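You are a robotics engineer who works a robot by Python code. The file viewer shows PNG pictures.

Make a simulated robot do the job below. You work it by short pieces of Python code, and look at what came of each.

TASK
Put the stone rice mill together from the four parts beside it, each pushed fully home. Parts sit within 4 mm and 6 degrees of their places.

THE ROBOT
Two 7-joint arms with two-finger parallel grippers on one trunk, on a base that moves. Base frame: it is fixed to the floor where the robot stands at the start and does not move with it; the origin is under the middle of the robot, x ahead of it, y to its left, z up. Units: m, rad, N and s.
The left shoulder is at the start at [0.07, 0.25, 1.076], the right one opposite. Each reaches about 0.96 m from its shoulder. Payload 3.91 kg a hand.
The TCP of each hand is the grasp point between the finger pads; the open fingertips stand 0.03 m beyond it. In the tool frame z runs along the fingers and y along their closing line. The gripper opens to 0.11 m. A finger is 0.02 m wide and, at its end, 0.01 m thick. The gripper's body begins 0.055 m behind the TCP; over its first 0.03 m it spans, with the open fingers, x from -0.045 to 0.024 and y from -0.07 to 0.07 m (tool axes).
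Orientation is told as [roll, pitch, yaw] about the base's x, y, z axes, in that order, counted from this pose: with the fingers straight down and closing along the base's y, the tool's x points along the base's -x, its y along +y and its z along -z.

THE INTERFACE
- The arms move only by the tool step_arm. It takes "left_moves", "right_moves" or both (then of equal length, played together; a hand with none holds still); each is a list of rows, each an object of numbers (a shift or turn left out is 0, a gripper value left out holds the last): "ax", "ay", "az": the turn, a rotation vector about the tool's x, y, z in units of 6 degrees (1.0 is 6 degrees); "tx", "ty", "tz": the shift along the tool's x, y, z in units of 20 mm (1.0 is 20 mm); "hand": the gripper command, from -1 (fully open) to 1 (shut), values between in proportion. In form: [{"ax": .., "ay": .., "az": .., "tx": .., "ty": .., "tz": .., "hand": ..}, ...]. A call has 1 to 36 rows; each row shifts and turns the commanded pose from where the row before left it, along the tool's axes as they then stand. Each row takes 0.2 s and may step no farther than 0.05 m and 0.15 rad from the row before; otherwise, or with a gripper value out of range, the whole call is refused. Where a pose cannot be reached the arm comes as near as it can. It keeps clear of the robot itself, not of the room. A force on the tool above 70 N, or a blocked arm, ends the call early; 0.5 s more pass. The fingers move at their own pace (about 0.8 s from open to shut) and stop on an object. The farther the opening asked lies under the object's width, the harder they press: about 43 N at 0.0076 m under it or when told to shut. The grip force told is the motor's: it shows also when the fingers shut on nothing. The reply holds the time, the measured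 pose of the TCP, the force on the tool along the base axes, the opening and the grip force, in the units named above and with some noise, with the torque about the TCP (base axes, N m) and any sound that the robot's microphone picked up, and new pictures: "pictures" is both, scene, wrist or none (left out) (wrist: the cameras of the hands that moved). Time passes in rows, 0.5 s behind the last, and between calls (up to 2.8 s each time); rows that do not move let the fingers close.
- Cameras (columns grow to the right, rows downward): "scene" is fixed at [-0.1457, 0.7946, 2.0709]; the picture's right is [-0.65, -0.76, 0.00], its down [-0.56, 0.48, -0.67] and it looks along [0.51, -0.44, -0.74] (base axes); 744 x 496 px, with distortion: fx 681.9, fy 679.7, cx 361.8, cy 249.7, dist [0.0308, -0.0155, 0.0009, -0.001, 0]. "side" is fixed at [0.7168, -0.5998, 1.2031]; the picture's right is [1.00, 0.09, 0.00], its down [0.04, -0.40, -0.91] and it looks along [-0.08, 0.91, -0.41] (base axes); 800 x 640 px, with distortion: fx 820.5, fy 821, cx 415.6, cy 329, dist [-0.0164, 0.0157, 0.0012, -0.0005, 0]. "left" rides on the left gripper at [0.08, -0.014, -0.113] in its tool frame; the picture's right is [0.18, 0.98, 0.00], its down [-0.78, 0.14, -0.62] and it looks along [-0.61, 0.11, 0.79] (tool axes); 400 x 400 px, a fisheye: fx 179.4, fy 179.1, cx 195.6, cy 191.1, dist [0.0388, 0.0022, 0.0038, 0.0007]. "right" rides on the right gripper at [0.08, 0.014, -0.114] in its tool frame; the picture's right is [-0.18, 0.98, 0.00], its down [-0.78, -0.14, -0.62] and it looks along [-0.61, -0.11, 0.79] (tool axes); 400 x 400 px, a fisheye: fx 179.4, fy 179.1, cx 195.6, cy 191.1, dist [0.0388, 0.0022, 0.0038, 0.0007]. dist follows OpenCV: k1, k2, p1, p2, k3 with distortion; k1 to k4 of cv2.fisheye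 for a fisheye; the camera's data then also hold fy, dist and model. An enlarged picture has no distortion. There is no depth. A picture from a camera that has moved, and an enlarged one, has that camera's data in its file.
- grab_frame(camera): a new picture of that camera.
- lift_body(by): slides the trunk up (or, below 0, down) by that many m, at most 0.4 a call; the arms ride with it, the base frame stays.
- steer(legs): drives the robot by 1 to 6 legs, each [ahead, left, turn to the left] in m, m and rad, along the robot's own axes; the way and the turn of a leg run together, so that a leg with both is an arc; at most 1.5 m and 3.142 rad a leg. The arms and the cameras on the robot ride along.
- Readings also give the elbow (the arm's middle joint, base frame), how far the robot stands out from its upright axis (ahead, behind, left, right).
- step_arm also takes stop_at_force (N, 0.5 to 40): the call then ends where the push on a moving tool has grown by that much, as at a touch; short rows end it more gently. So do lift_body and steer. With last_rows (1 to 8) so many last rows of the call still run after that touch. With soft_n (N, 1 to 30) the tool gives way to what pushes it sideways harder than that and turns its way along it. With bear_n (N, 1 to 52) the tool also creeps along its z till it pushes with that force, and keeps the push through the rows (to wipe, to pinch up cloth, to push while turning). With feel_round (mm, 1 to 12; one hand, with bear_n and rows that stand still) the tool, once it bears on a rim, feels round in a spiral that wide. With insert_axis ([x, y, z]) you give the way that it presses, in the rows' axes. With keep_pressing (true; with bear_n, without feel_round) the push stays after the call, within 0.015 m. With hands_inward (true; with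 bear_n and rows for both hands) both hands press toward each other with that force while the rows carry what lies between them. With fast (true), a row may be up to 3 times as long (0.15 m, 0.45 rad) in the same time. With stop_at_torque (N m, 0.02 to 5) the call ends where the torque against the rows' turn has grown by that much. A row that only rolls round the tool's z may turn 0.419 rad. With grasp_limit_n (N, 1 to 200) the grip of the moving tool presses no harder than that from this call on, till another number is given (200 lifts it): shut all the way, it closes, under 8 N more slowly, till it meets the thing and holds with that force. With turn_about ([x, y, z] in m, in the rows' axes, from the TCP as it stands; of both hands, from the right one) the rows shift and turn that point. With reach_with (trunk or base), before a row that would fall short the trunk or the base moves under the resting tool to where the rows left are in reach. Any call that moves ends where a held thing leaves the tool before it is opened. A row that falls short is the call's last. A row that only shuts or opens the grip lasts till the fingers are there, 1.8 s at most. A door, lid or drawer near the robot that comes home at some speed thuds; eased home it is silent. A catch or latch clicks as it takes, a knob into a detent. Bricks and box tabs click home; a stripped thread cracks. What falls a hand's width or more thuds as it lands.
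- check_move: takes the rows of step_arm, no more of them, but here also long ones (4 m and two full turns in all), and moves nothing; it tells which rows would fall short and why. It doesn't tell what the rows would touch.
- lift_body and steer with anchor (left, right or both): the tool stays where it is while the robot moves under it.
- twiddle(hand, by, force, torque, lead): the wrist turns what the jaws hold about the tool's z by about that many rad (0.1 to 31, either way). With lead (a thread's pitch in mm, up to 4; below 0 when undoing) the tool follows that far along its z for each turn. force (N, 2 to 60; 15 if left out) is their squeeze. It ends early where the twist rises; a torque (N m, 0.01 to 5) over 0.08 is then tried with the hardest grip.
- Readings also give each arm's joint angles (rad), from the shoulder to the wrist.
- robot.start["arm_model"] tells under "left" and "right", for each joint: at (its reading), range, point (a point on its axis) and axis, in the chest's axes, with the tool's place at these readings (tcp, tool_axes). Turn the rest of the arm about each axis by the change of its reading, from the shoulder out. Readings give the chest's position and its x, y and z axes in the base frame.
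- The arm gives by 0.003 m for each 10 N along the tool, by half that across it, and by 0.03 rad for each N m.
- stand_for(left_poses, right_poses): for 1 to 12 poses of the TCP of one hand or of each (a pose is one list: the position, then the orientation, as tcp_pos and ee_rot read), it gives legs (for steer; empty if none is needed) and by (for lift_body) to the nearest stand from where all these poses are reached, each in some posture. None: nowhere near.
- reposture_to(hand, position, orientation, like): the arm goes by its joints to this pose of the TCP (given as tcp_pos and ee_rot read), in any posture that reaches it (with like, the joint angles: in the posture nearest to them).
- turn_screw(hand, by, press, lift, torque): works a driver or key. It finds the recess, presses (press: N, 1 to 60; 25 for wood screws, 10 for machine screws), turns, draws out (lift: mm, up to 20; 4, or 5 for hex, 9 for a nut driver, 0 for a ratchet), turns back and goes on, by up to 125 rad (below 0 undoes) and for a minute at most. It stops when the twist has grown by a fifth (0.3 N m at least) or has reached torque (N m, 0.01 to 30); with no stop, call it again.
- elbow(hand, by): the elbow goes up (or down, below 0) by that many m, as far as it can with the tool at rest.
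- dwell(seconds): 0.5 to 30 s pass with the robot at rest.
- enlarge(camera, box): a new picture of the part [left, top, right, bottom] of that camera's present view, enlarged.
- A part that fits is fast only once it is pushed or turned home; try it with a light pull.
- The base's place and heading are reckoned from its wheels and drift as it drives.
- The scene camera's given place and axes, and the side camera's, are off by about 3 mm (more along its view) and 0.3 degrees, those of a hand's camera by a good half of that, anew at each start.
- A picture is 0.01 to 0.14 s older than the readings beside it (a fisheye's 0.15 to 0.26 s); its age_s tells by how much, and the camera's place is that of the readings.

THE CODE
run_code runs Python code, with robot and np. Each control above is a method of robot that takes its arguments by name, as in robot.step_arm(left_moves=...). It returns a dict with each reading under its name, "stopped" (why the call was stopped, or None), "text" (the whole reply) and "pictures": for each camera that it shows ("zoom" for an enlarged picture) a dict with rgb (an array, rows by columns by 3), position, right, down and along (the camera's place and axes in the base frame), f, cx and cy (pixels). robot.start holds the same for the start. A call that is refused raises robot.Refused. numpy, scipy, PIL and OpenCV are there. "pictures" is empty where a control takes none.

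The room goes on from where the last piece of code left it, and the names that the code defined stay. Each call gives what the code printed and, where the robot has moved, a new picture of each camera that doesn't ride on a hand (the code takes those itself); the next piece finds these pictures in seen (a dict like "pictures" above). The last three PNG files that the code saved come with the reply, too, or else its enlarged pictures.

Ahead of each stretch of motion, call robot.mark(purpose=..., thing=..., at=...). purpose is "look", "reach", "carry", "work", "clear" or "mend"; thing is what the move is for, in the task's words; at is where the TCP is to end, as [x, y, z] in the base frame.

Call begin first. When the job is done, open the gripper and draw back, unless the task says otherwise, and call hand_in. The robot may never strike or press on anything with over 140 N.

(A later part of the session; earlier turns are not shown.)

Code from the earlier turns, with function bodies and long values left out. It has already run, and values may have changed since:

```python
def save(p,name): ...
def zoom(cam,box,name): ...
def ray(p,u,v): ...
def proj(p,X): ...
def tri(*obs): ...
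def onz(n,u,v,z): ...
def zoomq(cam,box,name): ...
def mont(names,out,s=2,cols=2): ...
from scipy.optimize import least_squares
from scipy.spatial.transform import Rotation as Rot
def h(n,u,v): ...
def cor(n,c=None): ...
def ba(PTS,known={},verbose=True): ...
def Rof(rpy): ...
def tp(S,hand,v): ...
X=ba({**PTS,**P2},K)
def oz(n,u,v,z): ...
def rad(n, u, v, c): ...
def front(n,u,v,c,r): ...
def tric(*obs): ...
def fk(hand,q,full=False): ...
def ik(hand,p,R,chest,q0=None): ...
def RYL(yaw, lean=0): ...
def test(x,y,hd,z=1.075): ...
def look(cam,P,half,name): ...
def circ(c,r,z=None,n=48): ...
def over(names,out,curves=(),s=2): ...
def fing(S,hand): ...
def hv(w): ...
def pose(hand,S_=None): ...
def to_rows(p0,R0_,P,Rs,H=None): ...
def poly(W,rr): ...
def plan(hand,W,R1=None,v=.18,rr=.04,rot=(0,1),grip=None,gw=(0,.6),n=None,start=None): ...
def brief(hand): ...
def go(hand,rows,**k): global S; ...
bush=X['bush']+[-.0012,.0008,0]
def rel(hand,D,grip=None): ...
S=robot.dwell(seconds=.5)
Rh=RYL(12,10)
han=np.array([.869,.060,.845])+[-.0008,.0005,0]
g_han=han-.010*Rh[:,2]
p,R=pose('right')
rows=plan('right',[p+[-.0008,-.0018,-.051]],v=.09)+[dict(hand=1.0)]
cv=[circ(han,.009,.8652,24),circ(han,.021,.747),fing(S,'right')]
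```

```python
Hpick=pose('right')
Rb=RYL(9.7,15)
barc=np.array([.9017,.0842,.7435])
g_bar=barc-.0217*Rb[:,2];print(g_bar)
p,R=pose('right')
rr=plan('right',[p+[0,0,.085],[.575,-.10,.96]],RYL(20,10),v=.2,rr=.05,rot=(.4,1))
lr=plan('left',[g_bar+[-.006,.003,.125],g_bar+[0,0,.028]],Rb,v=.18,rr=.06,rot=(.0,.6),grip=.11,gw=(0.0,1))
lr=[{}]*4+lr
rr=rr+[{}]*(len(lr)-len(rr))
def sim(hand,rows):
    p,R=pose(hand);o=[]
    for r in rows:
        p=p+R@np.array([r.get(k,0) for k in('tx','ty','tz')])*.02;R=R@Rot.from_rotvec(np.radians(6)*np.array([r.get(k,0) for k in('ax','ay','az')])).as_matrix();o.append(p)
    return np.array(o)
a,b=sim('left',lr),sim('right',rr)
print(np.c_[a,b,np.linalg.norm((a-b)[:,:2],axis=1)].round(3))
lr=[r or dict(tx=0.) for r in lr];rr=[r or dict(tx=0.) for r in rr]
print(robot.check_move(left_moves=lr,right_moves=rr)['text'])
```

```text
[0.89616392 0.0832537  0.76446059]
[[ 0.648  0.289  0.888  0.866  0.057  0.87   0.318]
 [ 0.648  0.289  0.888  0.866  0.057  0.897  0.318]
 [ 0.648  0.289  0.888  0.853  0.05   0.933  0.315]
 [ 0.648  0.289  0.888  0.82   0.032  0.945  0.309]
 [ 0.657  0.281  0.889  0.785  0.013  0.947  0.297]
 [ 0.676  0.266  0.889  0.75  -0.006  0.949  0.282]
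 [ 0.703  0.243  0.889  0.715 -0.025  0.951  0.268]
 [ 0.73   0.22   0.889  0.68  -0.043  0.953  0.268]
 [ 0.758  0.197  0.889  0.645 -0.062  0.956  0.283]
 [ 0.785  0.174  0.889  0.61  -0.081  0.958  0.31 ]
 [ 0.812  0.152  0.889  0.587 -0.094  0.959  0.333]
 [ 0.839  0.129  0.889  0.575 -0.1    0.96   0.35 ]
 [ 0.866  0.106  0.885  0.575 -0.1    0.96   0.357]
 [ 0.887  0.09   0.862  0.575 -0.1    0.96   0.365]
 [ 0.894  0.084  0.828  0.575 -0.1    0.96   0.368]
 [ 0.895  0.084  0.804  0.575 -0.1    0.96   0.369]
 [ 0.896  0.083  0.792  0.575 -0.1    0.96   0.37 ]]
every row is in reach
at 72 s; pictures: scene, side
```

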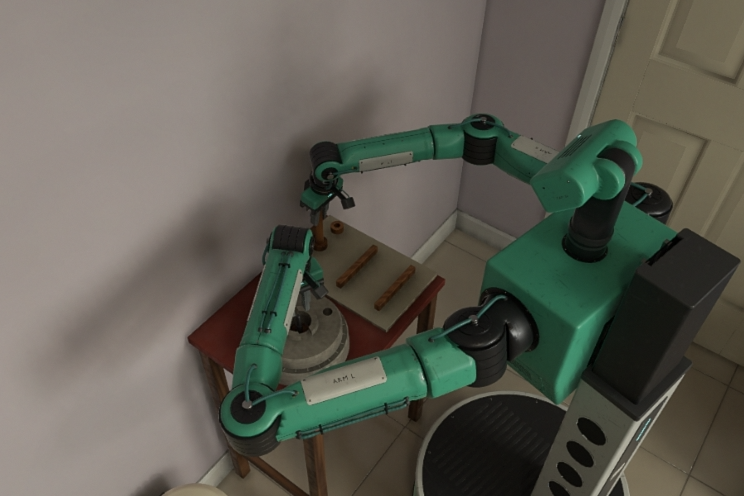

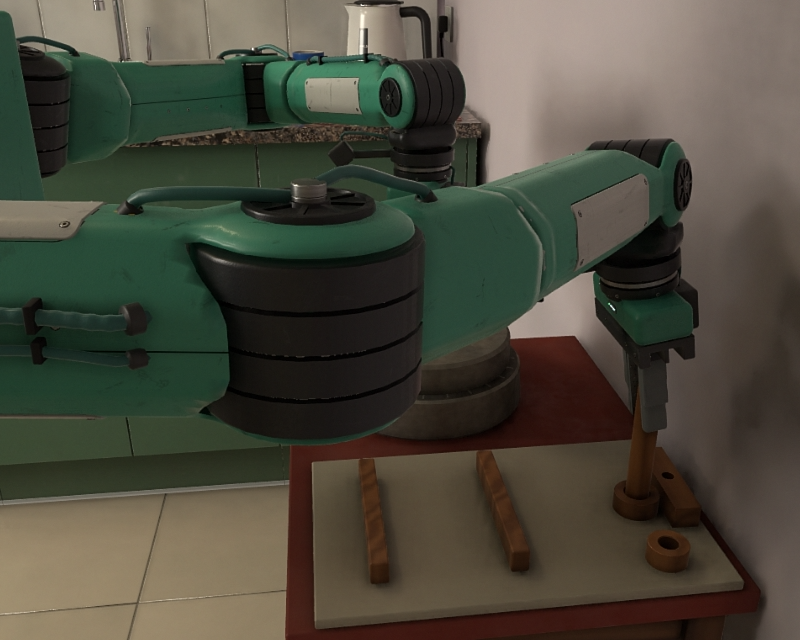

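```python
robot.mark(purpose='reach',thing='cross bar (rynd)',at=g_bar.round(4).tolist())
S=robot.step_arm(left_moves=lr,right_moves=rr);brief('left');brief('right');print(S['left_elbow'],S['left_joint angles'])
zoomq('left',[105,80,285,260],'l_b1');look('side',barc+[0,0,.02],85,'s_b1')
def barbox(c,yaw,z0,z1):
    u=np.array([-np.sin(np.radians(yaw)),np.cos(np.radians(yaw)),0]);w=np.array([u[1],-u[0],0]);P=[]
    for z in (z0,z1):
        for t in np.linspace(-1,1,11):
            for sg in (1,-1): P+=[np.array([c[0],c[1],z])+u*.0515*t+w*.01235*sg,np.array([c[0],c[1],z])+u*.0515*sg+w*.01235*t]
    return np.array(P)
cv=[barbox(barc,9.7,.7513,.7513),fing(S,'left')]
over(['l_b1'],'m1.png',cv,s=3);over(['s_b1'],'m2.png',cv,s=2)
```

```text
left t 76.2 p [0.8994, 0.085, 0.793] rpy [ -0.1 -15.1   9.9] F [0.1, 0.4, -0.6] T [0.0, -0.03, 0.03] w 0.1099 g 0.1 stop None
    left joints allow a turn about the tool's z of: [4.014, -2.793]
    right joints allow a turn about the tool's z of: [4.712, -1.222]
right t 76.2 p [0.5751, -0.0993, 0.957] rpy [-0.1 -9.9 19.9] F [-0.7, 0.0, -1.5] T [0.02, -0.05, 0.02] w 0.0207 g 42.5 stop None
    left joints allow a turn about the tool's z of: [4.014, -2.793]
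    right joints allow a turn about the tool's z of: [4.712, -1.222]
[0.5978, 0.3526, 0.9834] [1.314, 0.459, -1.395, 1.358, 1.1, -1.447, 1.063]
at 76 s; pictures: scene, side, m1.png, m2.png
```

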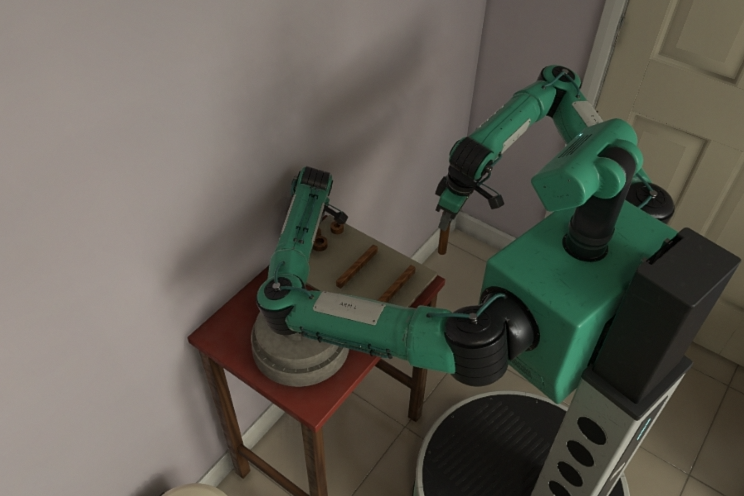

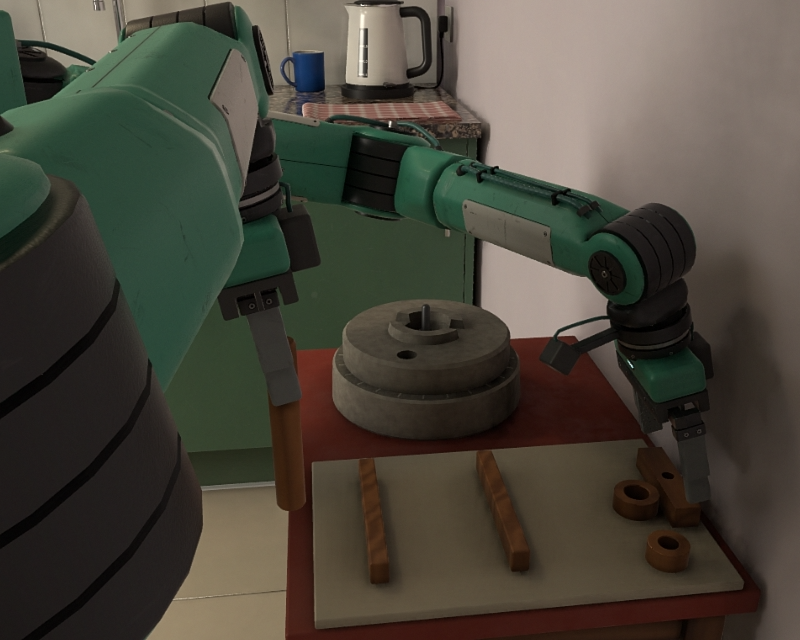

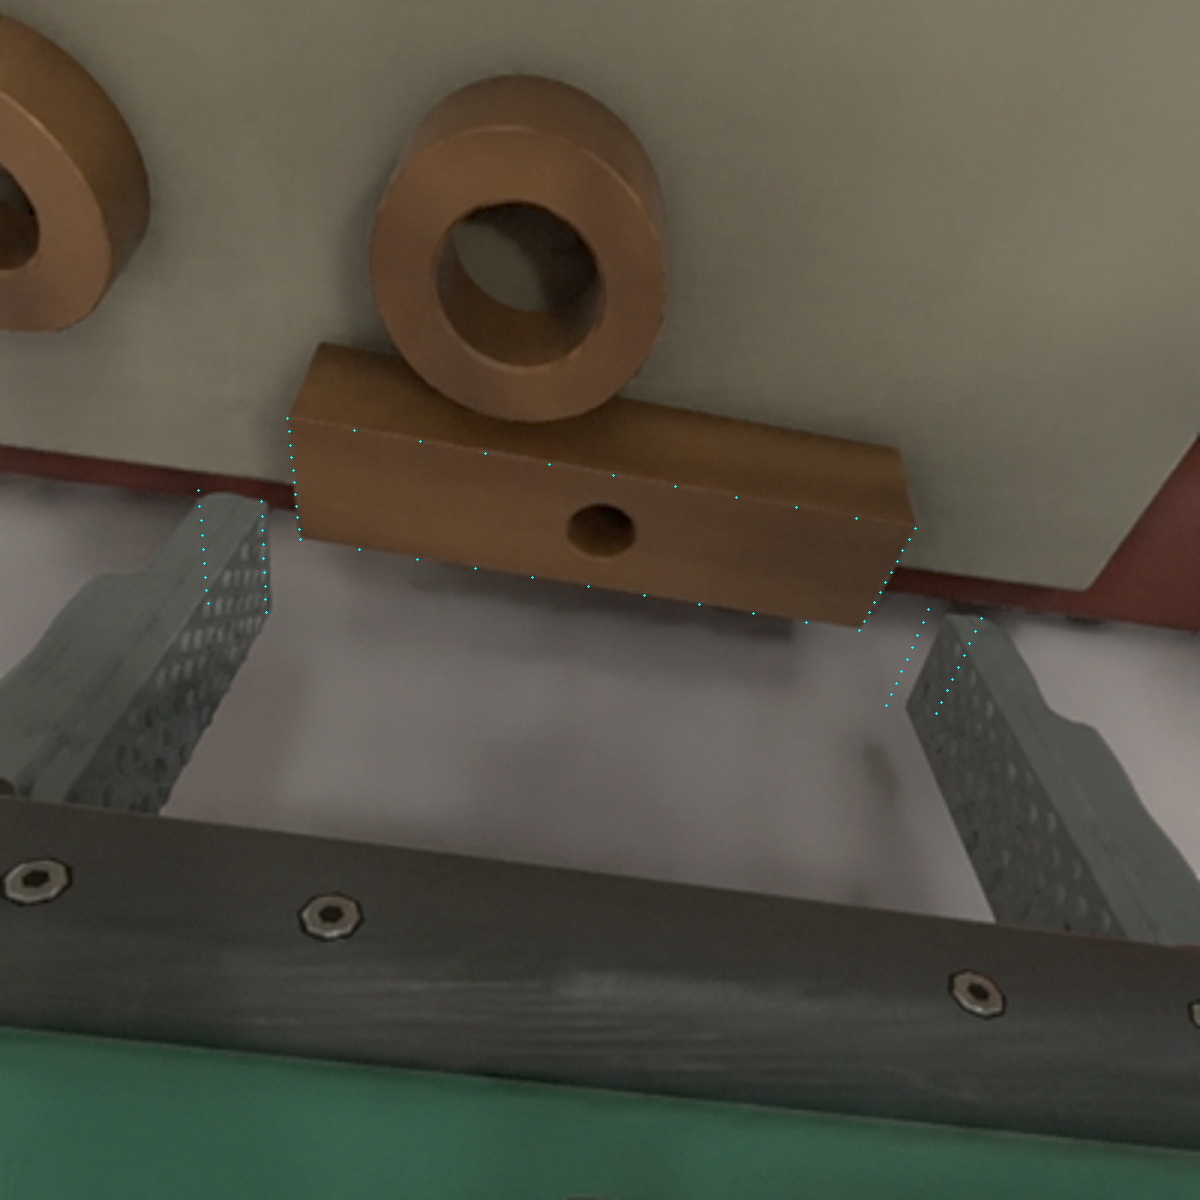

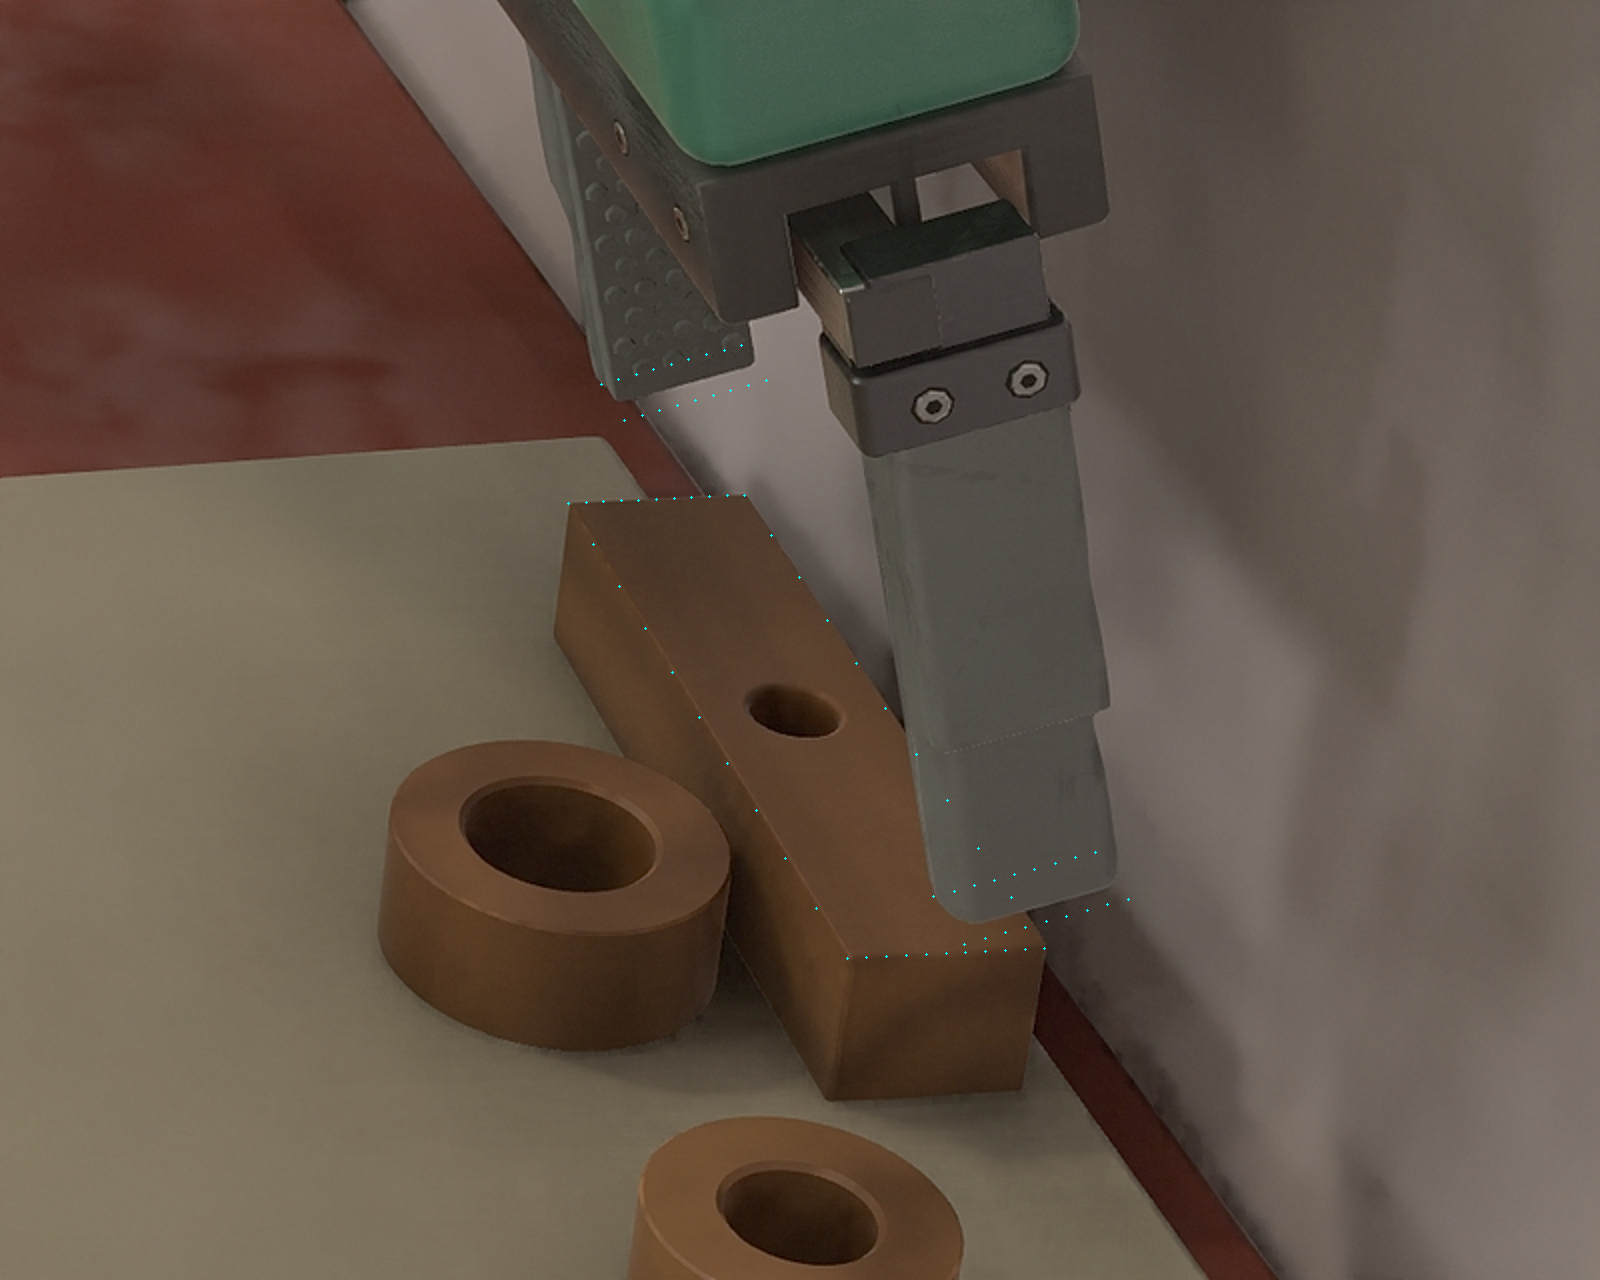

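```python
def h3(n,u,v): return (n,(u+.5)/3-.5,(v+.5)/3-.5)
p,R=pose('left');E=[]
for uv,t in [((269,503),[.01,-.056,.03]),((271,612),[-.01,-.056,.03]),((947,614),[.01,.056,.03]),((906,708),[-.01,.056,.03])]:
    q=p+R@t;E.append(oz(*h3('l_b1',*uv),q[2])-q)
print(np.round(E,4));e=np.mean(E,0);d=g_bar-(p+e);print(e,d)
d[2]=0
rows=rel('left',[d*.55+[0,0,-.002],d*.45+[0,0,-.004]]+[[0,0,-.005]]*4+[[0,0,-.0025]])
go('left',rows,stop_at_force=5)
if S['stopped'] is None: go('left',[dict(hand=1.0)])
zoomq('left',[105,80,285,260],'l_b2');look('side',barc+[0,0,.02],85,'s_b2')
cv=[barbox(barc,9.7,.7513,.7513),fing(S,'left')]
over(['l_b2'],'m1.png',cv,s=3);over(['s_b2'],'m2.png',cv,s=1)
look('side',X['bush']+[0,-.02,.035],45,'s_m1');over(['s_m1'],'m3.png',s=2)
```

```text
[[-0.0003  0.0022  0.    ]
 [-0.0006  0.0018  0.    ]
 [-0.0002  0.0023  0.    ]
 [-0.0006  0.0024  0.    ]]
[-0.00042797  0.0021971   0.        ] [-0.00280811 -0.0039434  -0.02853941]
left t 78.3 p [0.8962, 0.0798, 0.7654] rpy [ -0.1 -15.1   9.9] F [0.0, 0.4, 0.6] T [0.01, -0.01, -0.01] w 0.1099 g 0.2 stop None
    left joints allow a turn about the tool's z of: [4.189, -2.793]
left t 79.4 p [0.8962, 0.0797, 0.7654] rpy [  0.  -15.1   9.7] F [-0.1, -0.5, 0.2] T [-0.03, -0.02, -0.02] w 0.1028 g 43.1 stop None
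    left joints allow a turn about the tool's z of: [4.189, -2.793]
at 79 s; pictures: scene, side, m1.png, m2.png, m3.png
```

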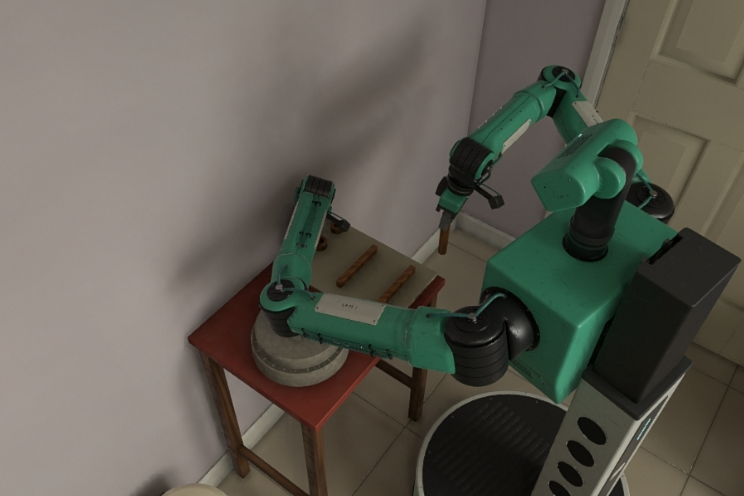

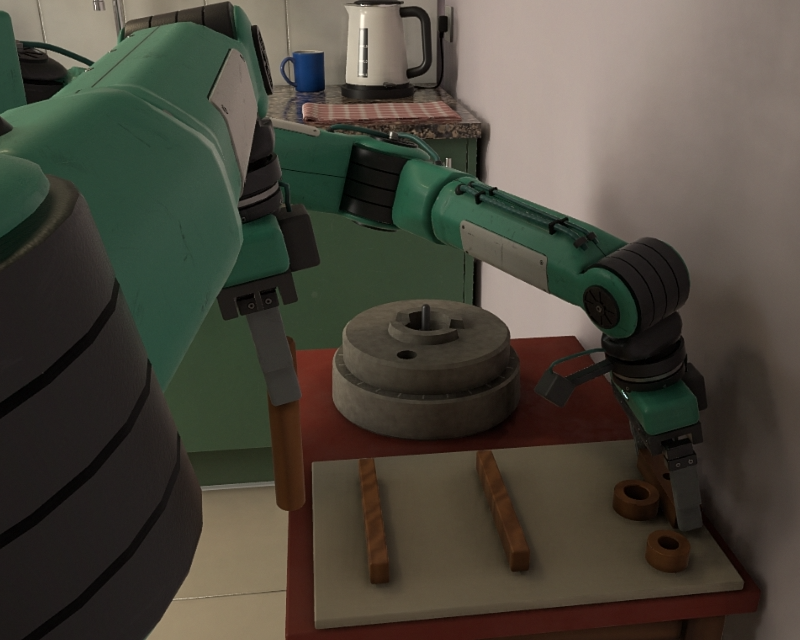

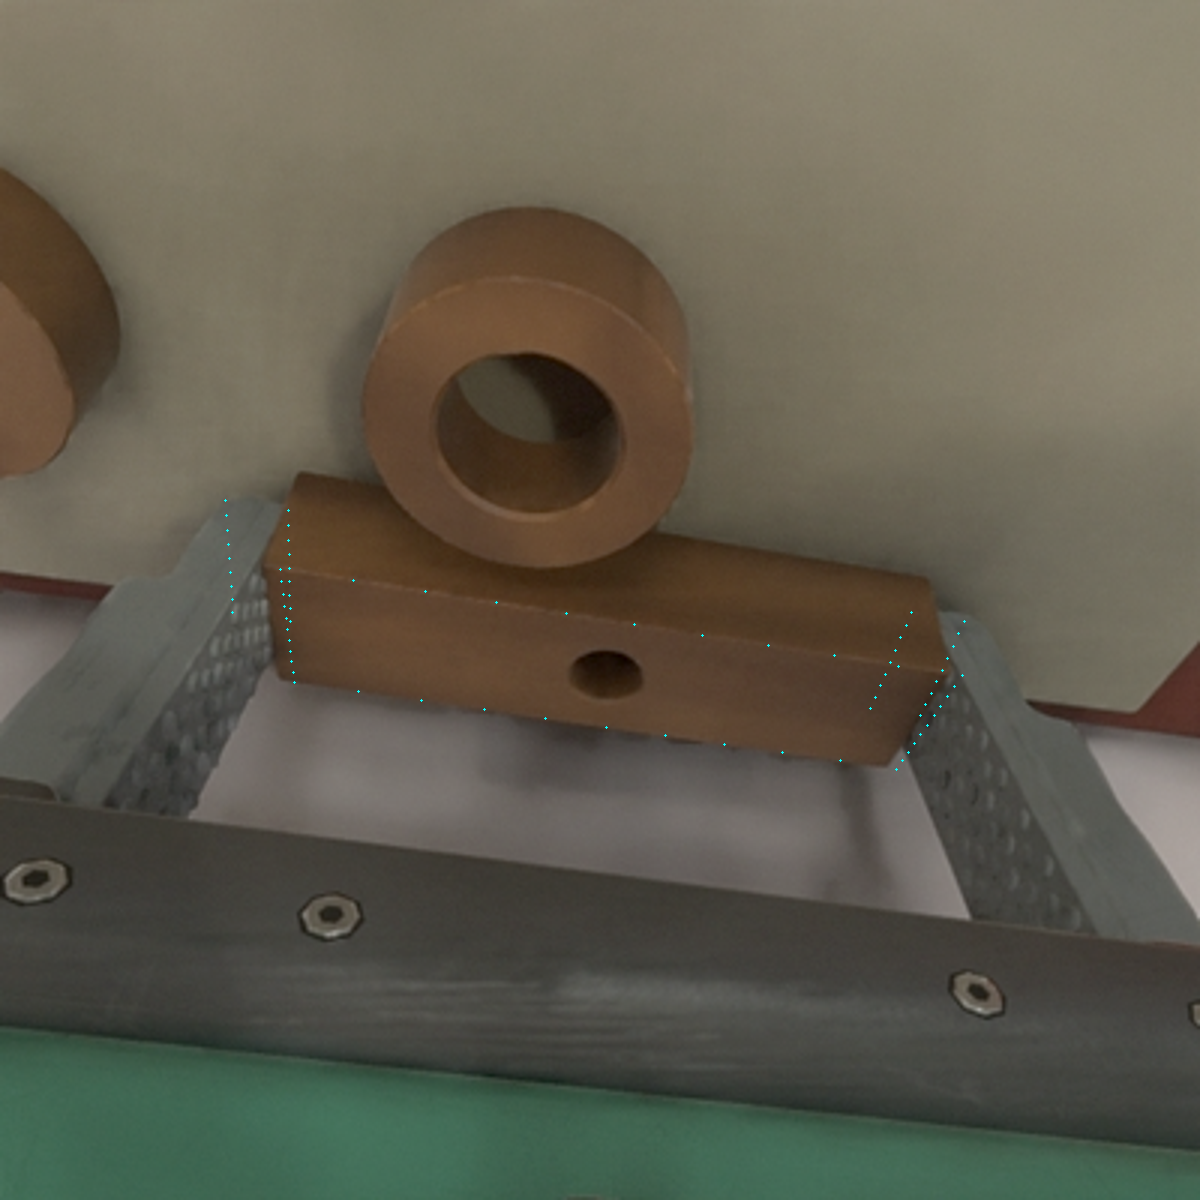

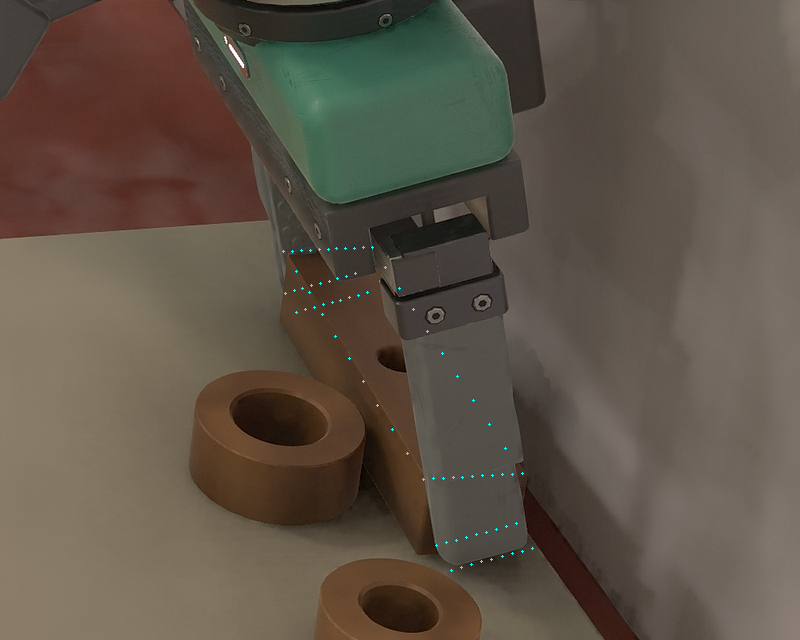

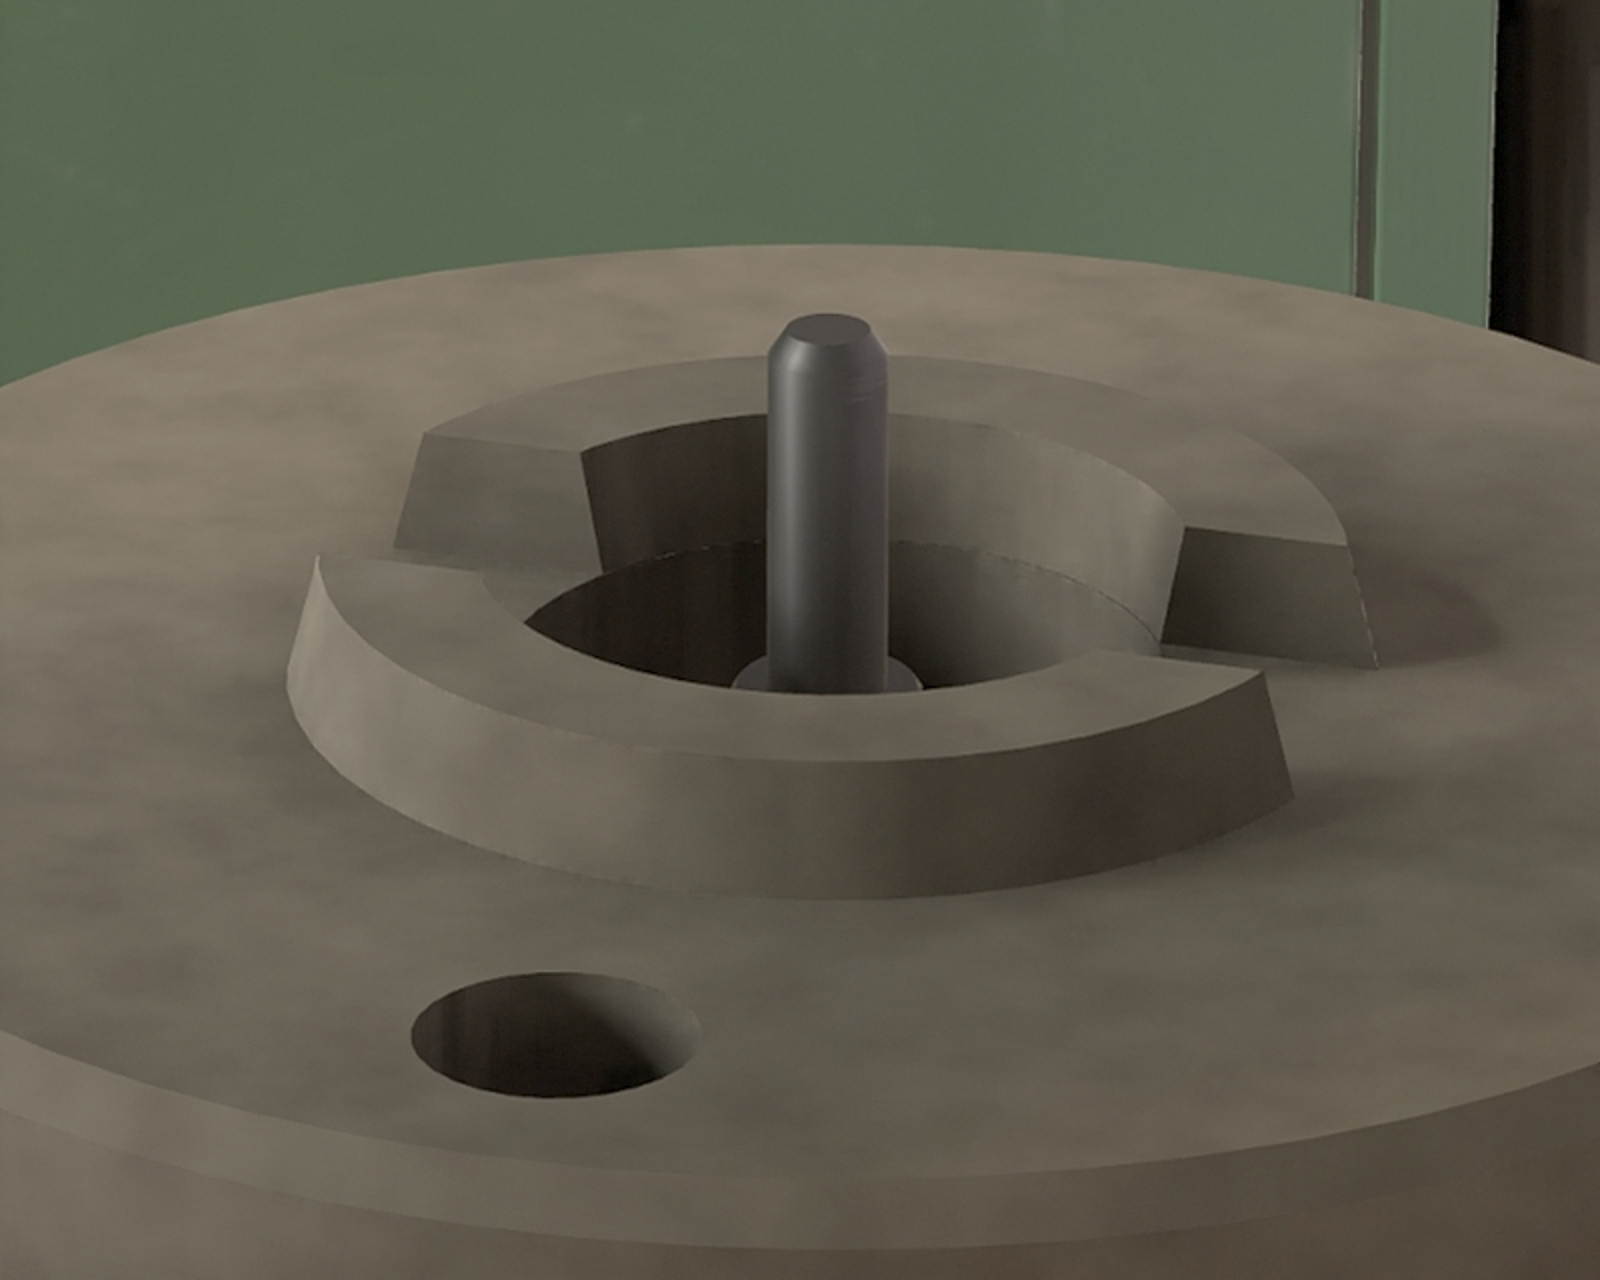

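```python
zc=.8168
M={k:oz(*h('s_m1',*uv),zc) for k,uv in dict(F=(424,433),G=(581,452),D=(1186,526),E=(1350,546),A=(319,553),H=(478,573),C=(1097,652),B=(1264,672)).items()}
mc=np.mean(list(M.values()),0);sd=np.degrees(np.arctan2(*(M['B']+M['E']-M['A']-M['F'])[[1,0]]))
hh=oz(*h('s_m1',557,1034),zc-.011)
print(mc,sd,hh,np.linalg.norm((hh-mc)[:2]),np.degrees(np.arctan2(*(hh-mc)[[1,0]])),rad(*h('s_m1',829,329),X['bush']))
Bpick=pose('left');p,R=Bpick
barT=R.T@(np.array([.9021,.0826,.7305])-(p+[0,.0018,0]));print(barT)
for yaw in (sd+90,sd-90):
    Rq=RYL(yaw,15);t=np.array([.6514,.2902,.842])-Rq@barT
    rows=plan('left',[p+[-.002,0,.115],t+[0,0,.022],t],Rq,v=.16,rr=[.075,.02],rot=(.25,.92),n=24)
    print(yaw,t,len(rows),max(np.linalg.norm([r[k] for k in('ax','ay','az')]) for r in rows)*np.radians(6),robot.check_move(left_moves=rows)['text'])
    ch=(np.array(S['chest position']),np.array(S['chest axes']).T)
    print(ik('left',t,Rq,ch,S['left_joint angles'])[0].round(2))
print(sim('left',rows).round(3))
```

```text
[0.65177243 0.29048306 0.8168    ] -12.648118084993797 [0.6355034  0.21878734 0.8058    ] 0.07351841078777194 -102.78492163636346 (-0.0, np.float64(0.8366))
[3.31380929e-03 8.59673841e-05 3.52567905e-02]
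77.3518819150062 [0.65018669 0.2844007  0.87691312] 24 0.08005745116118555 every row is in reach
[ 1.32  1.11 -1.31  2.15  1.31 -1.84  2.34]
-102.6481180849938 [0.65261331 0.2959993  0.87691312] 24 0.1330765564594066 every row is in reach
[ 1.24  1.28 -1.22  2.    1.73 -1.52 -1.08]
[[0.896 0.08  0.772]
 [0.896 0.08  0.785]
 [0.896 0.08  0.804]
 [0.894 0.081 0.824]
 [0.89  0.084 0.842]
 [0.883 0.09  0.859]
 [0.872 0.1   0.872]
 [0.859 0.111 0.88 ]
 [0.845 0.124 0.884]
 [0.83  0.137 0.885]
 [0.816 0.15  0.886]
 [0.801 0.163 0.888]
 [0.787 0.176 0.889]
 [0.772 0.189 0.89 ]
 [0.758 0.202 0.891]
 [0.743 0.215 0.892]
 [0.729 0.228 0.893]
 [0.715 0.241 0.894]
 [0.7   0.254 0.895]
 [0.686 0.266 0.896]
 [0.671 0.279 0.897]
 [0.657 0.292 0.895]
 [0.653 0.296 0.883]
 [0.653 0.296 0.877]]
at 79 s; pictures: scene, side
```

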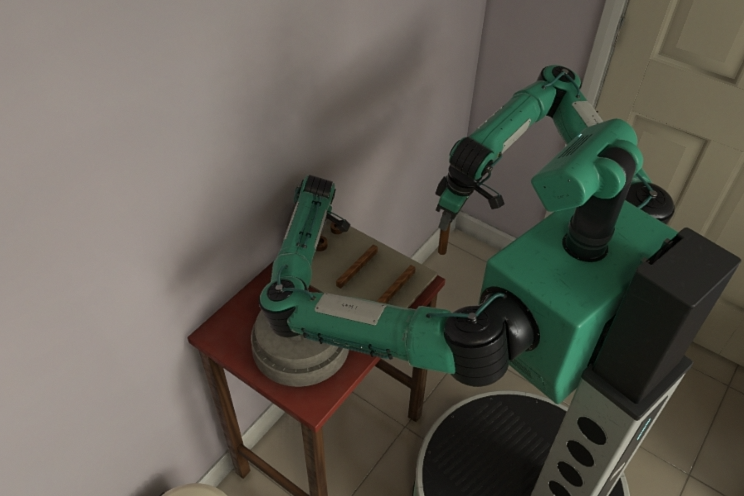

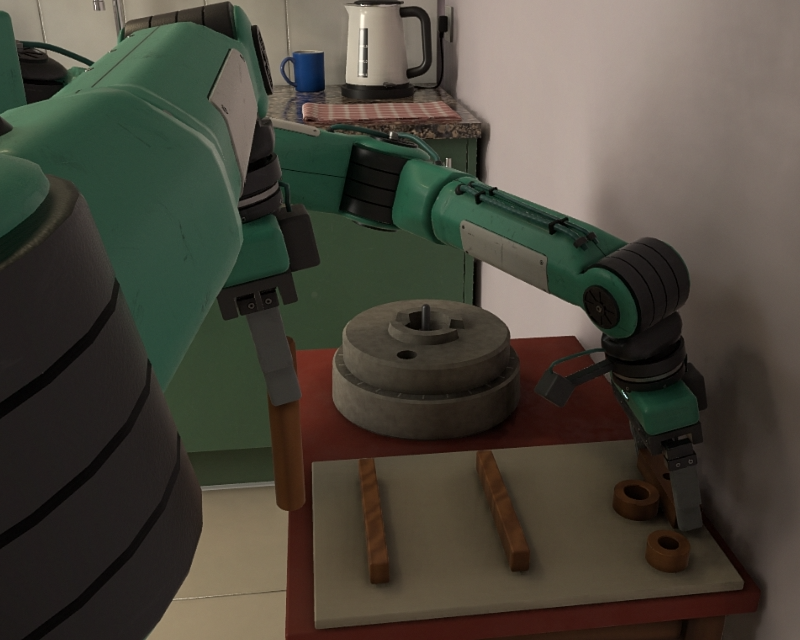

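```python
Rq=RYL(sd+90,15.1);t=np.array([.6514,.2902,.8435])-Rq@barT
rows=plan('left',[p+[-.001,0,.115],t+[0,0,.02],t],Rq,v=.16,rr=[.075,.02],rot=(.33,.92),n=19)
robot.mark(purpose='carry',thing='cross bar (rynd)',at=[round(t[0],4),round(t[1],4),.841])
go('left',rows);print(t,S['left_joint angles'])
zoomq('left',[105,80,285,260],'l_b3');look('side',X['bush']+[0,0,.055],55,'s_b3');look('scene',X['bush']+[0,0,.055],30,'c_b3')
cv=[circ(mc,.043),circ(mc,.03),circ(X['bush'],.0033,.836,12),barbox([.6514,.2902],sd+90,.8435,.8643)]
over(['l_b3'],'m1.png',cv,s=3);over(['s_b3'],'m2.png',cv,s=2);over(['c_b3'],'m3.png',cv,s=1)
```

```text
left t 84.1 p [0.6498, 0.2863, 0.8759] rpy [ -0.1 -14.9  77.3] F [-0.1, 0.8, -0.1] T [0.0, -0.03, 0.01] w 0.1028 g 43.0 stop None
    left joints allow a turn about the tool's z of: [5.236, -0.698]
[0.65017335 0.28434126 0.87840273] [1.339, 1.119, -1.326, 2.157, 1.314, -1.838, 2.342]
at 84 s; pictures: scene, side, m1.png, m2.png, m3.png
```

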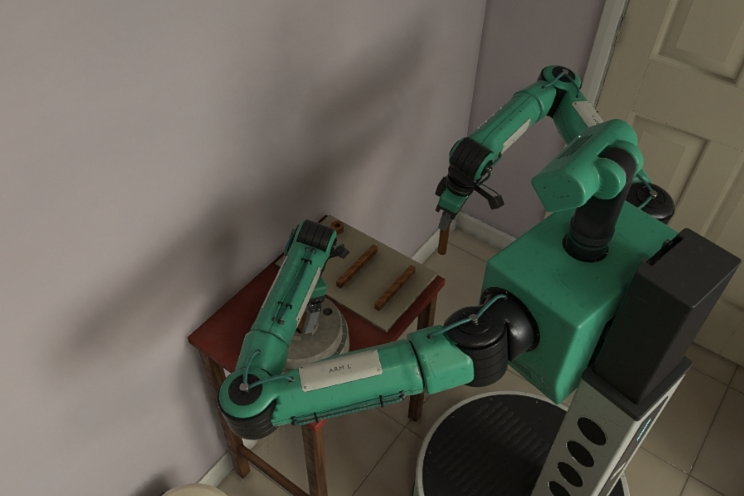

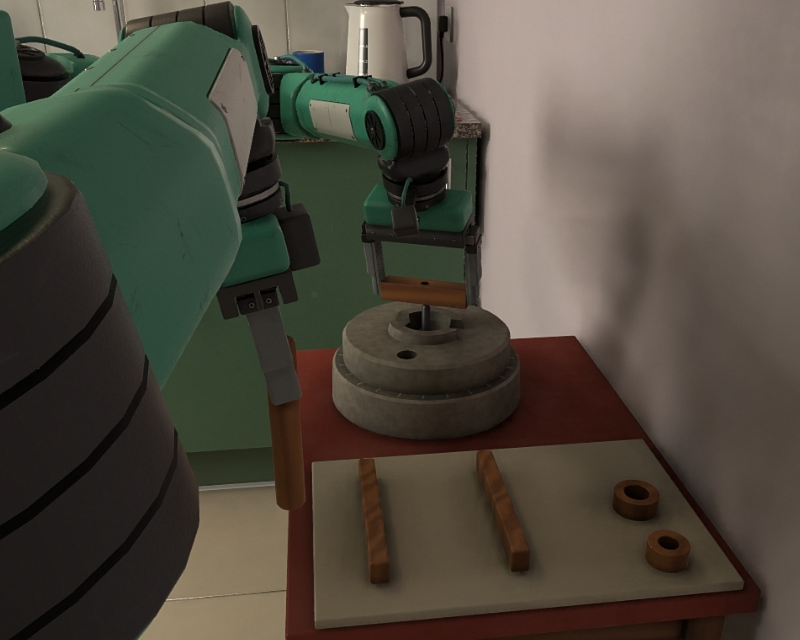

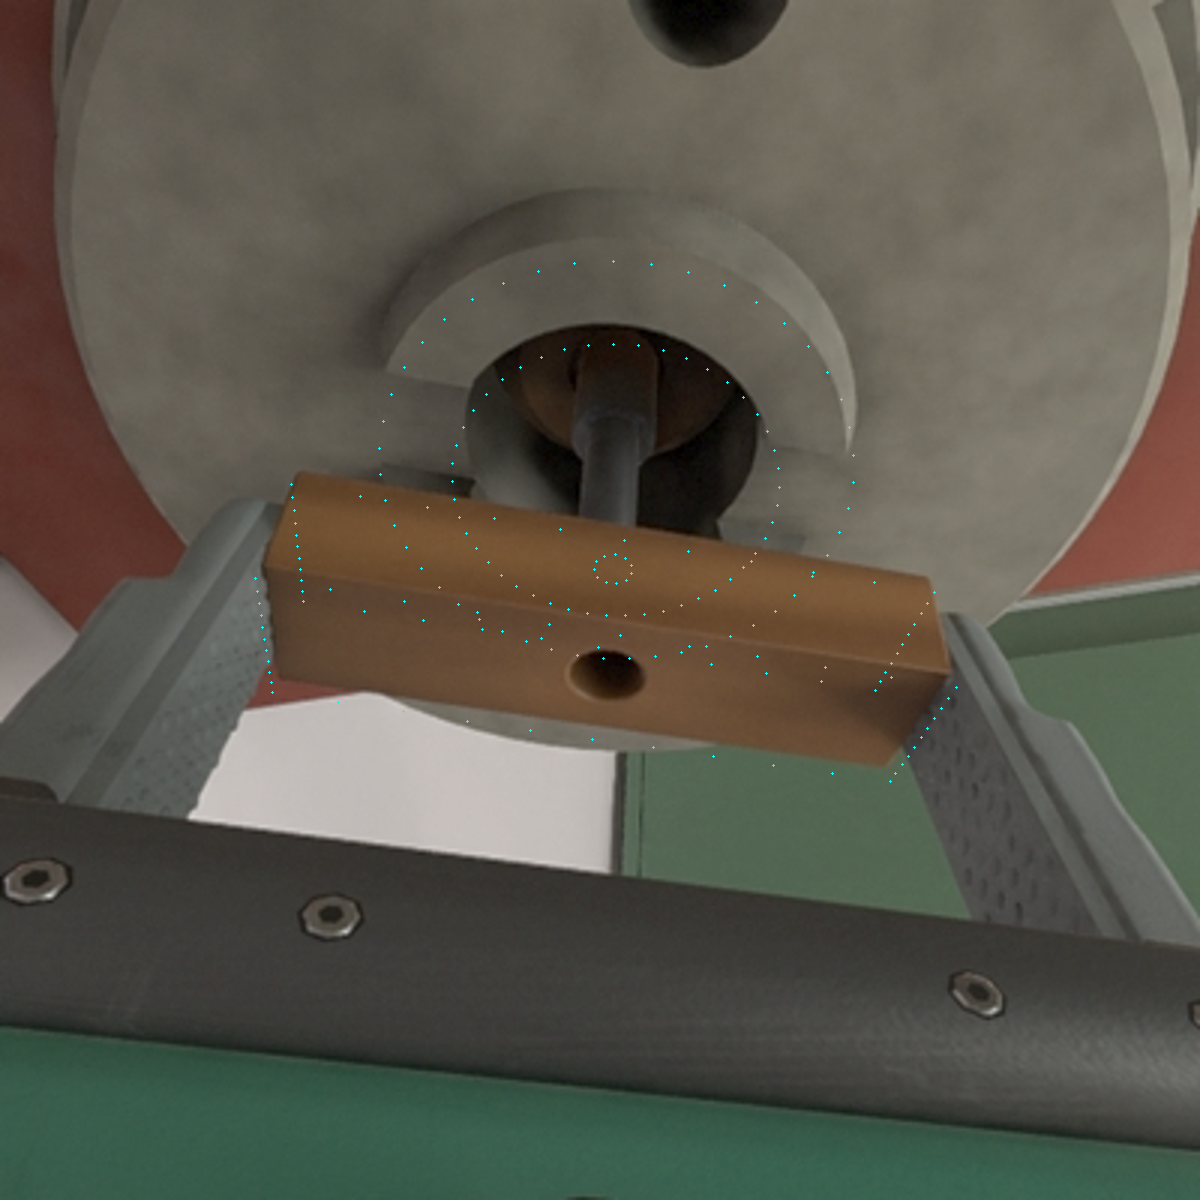

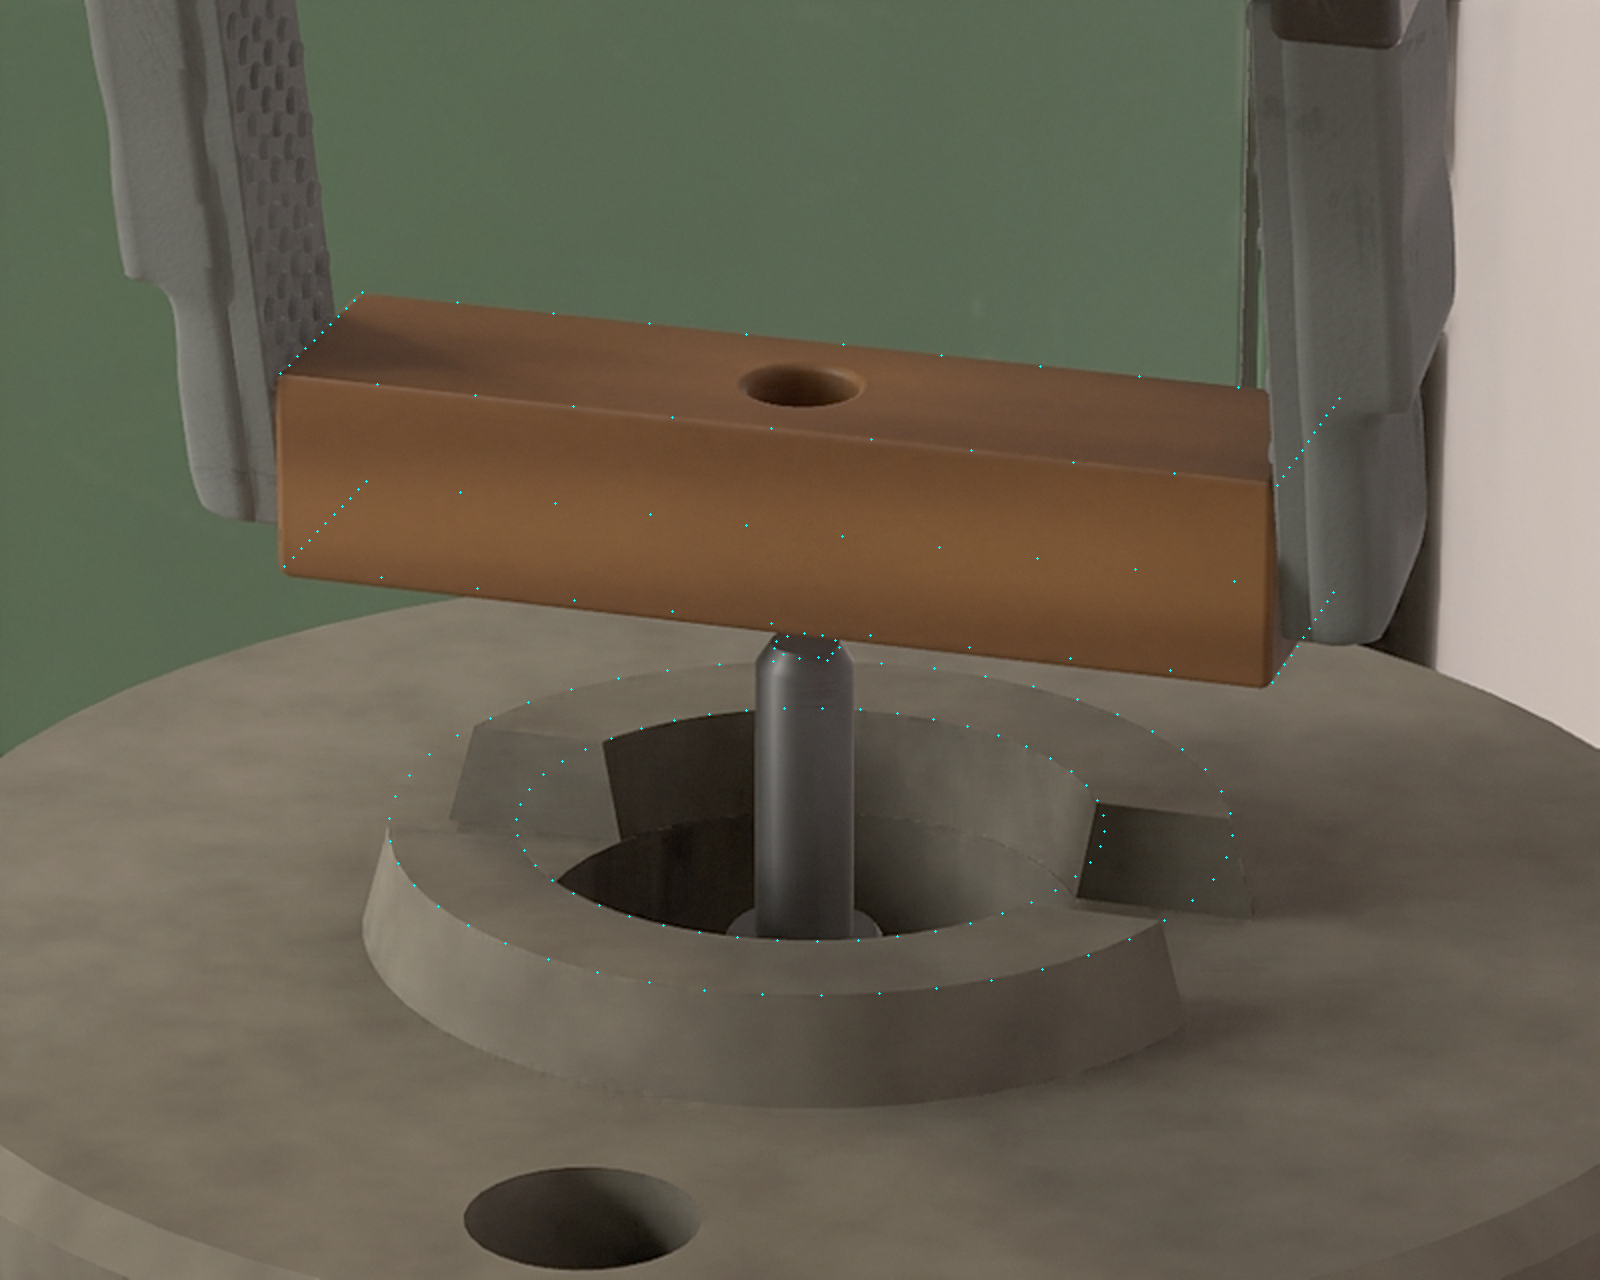

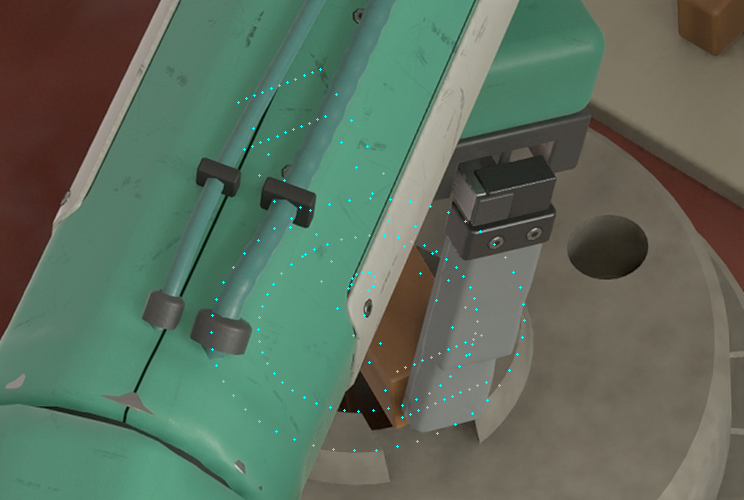

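```python
obsM=[(M['A'],(386,371)),(M['H'],(471,388)),(M['B'],(849,459)),(M['C'],(765,446))]
def bp(c,yaw,su,sw,top):
    u=np.array([-np.sin(yaw),np.cos(yaw),0]);w=np.array([u[1],-u[0],0]);return c+u*.0515*su+w*.01235*sw+[0,0,.021*top]
obsBl=[((0,0,1),(606,675)),((-1,-1,1),(264,567)),((1,-1,1),(951,671)),((-1,1,1),(277,679)),((1,1,1),(887,767)),((-1,-1,0),(298,471)),((1,-1,0),(929,577))]
obsBs=[((0,0,1),(802,385)),((1,-1,1),(276,375)),((-1,-1,1),(1272,485)),((1,-1,0),(280,574)),((-1,-1,0),(1268,689)),((1,1,1),(362,292))]
def f(x):
    cam=cor('l_b3');cam['position']=cam['position']+x[:3];r=[]
    def e(cam,P,uv): o,d=ray(cam,*uv);v=P-o;return list((v-d*(v@d))/.0003)
    for P,uv in obsM: r+=e(cam,P,h3('',*uv)[1:])
    for k,uv in obsBl: r+=e(cam,bp(x[3:6],x[6],*k),h3('',*uv)[1:])
    for k,uv in obsBs: r+=e(cor('s_b3'),bp(x[3:6],x[6],*k),h('',*uv)[1:])
    r+=e(cor('c_b3'),bp(x[3:6],x[6],1,1,1),(393,381))+e(cor('c_b3'),bp(x[3:6],x[6],1,1,0),(399,429))
    return np.r_[r,x[:3]/.003]
s=least_squares(f,[0,0,0,.6514,.2902,.8435,np.radians(77.35)],x_scale=.001)
print(s.x[:6].round(4),np.degrees(s.x[6]),np.abs(s.fun).max(),np.sqrt(np.diag(np.linalg.inv(s.jac.T@s.jac))).round(5))
```

```text
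[ 0.0021  0.0434 -0.0488  0.6507  0.2993  0.8323] 78.88209151407958 207.59820720997422 [0.00011 0.00024 0.00028 0.0001  0.00018 0.00013 0.00245]
at 84 s; pictures: none, as the robot has not moved
```

```python
obsM=[(M['B'],(386,371)),(M['C'],(471,388)),(M['A'],(849,459)),(M['H'],(765,446))]
s=least_squares(f,[0,0,0,.6514,.2902,.8435,np.radians(77.35)],x_scale=.001)
print(s.x[:6].round(4),np.degrees(s.x[6]),np.abs(s.fun).max(),np.sqrt(np.diag(np.linalg.inv(s.jac.T@s.jac))).round(5))
```

```text
[-0.0011  0.002   0.0025  0.6506  0.2927  0.8421] 77.61251717277649 3.9230183773523306 [0.00011 0.00024 0.00028 0.0001  0.00018 0.00013 0.00244]
at 84 s; pictures: none, as the robot has not moved
```

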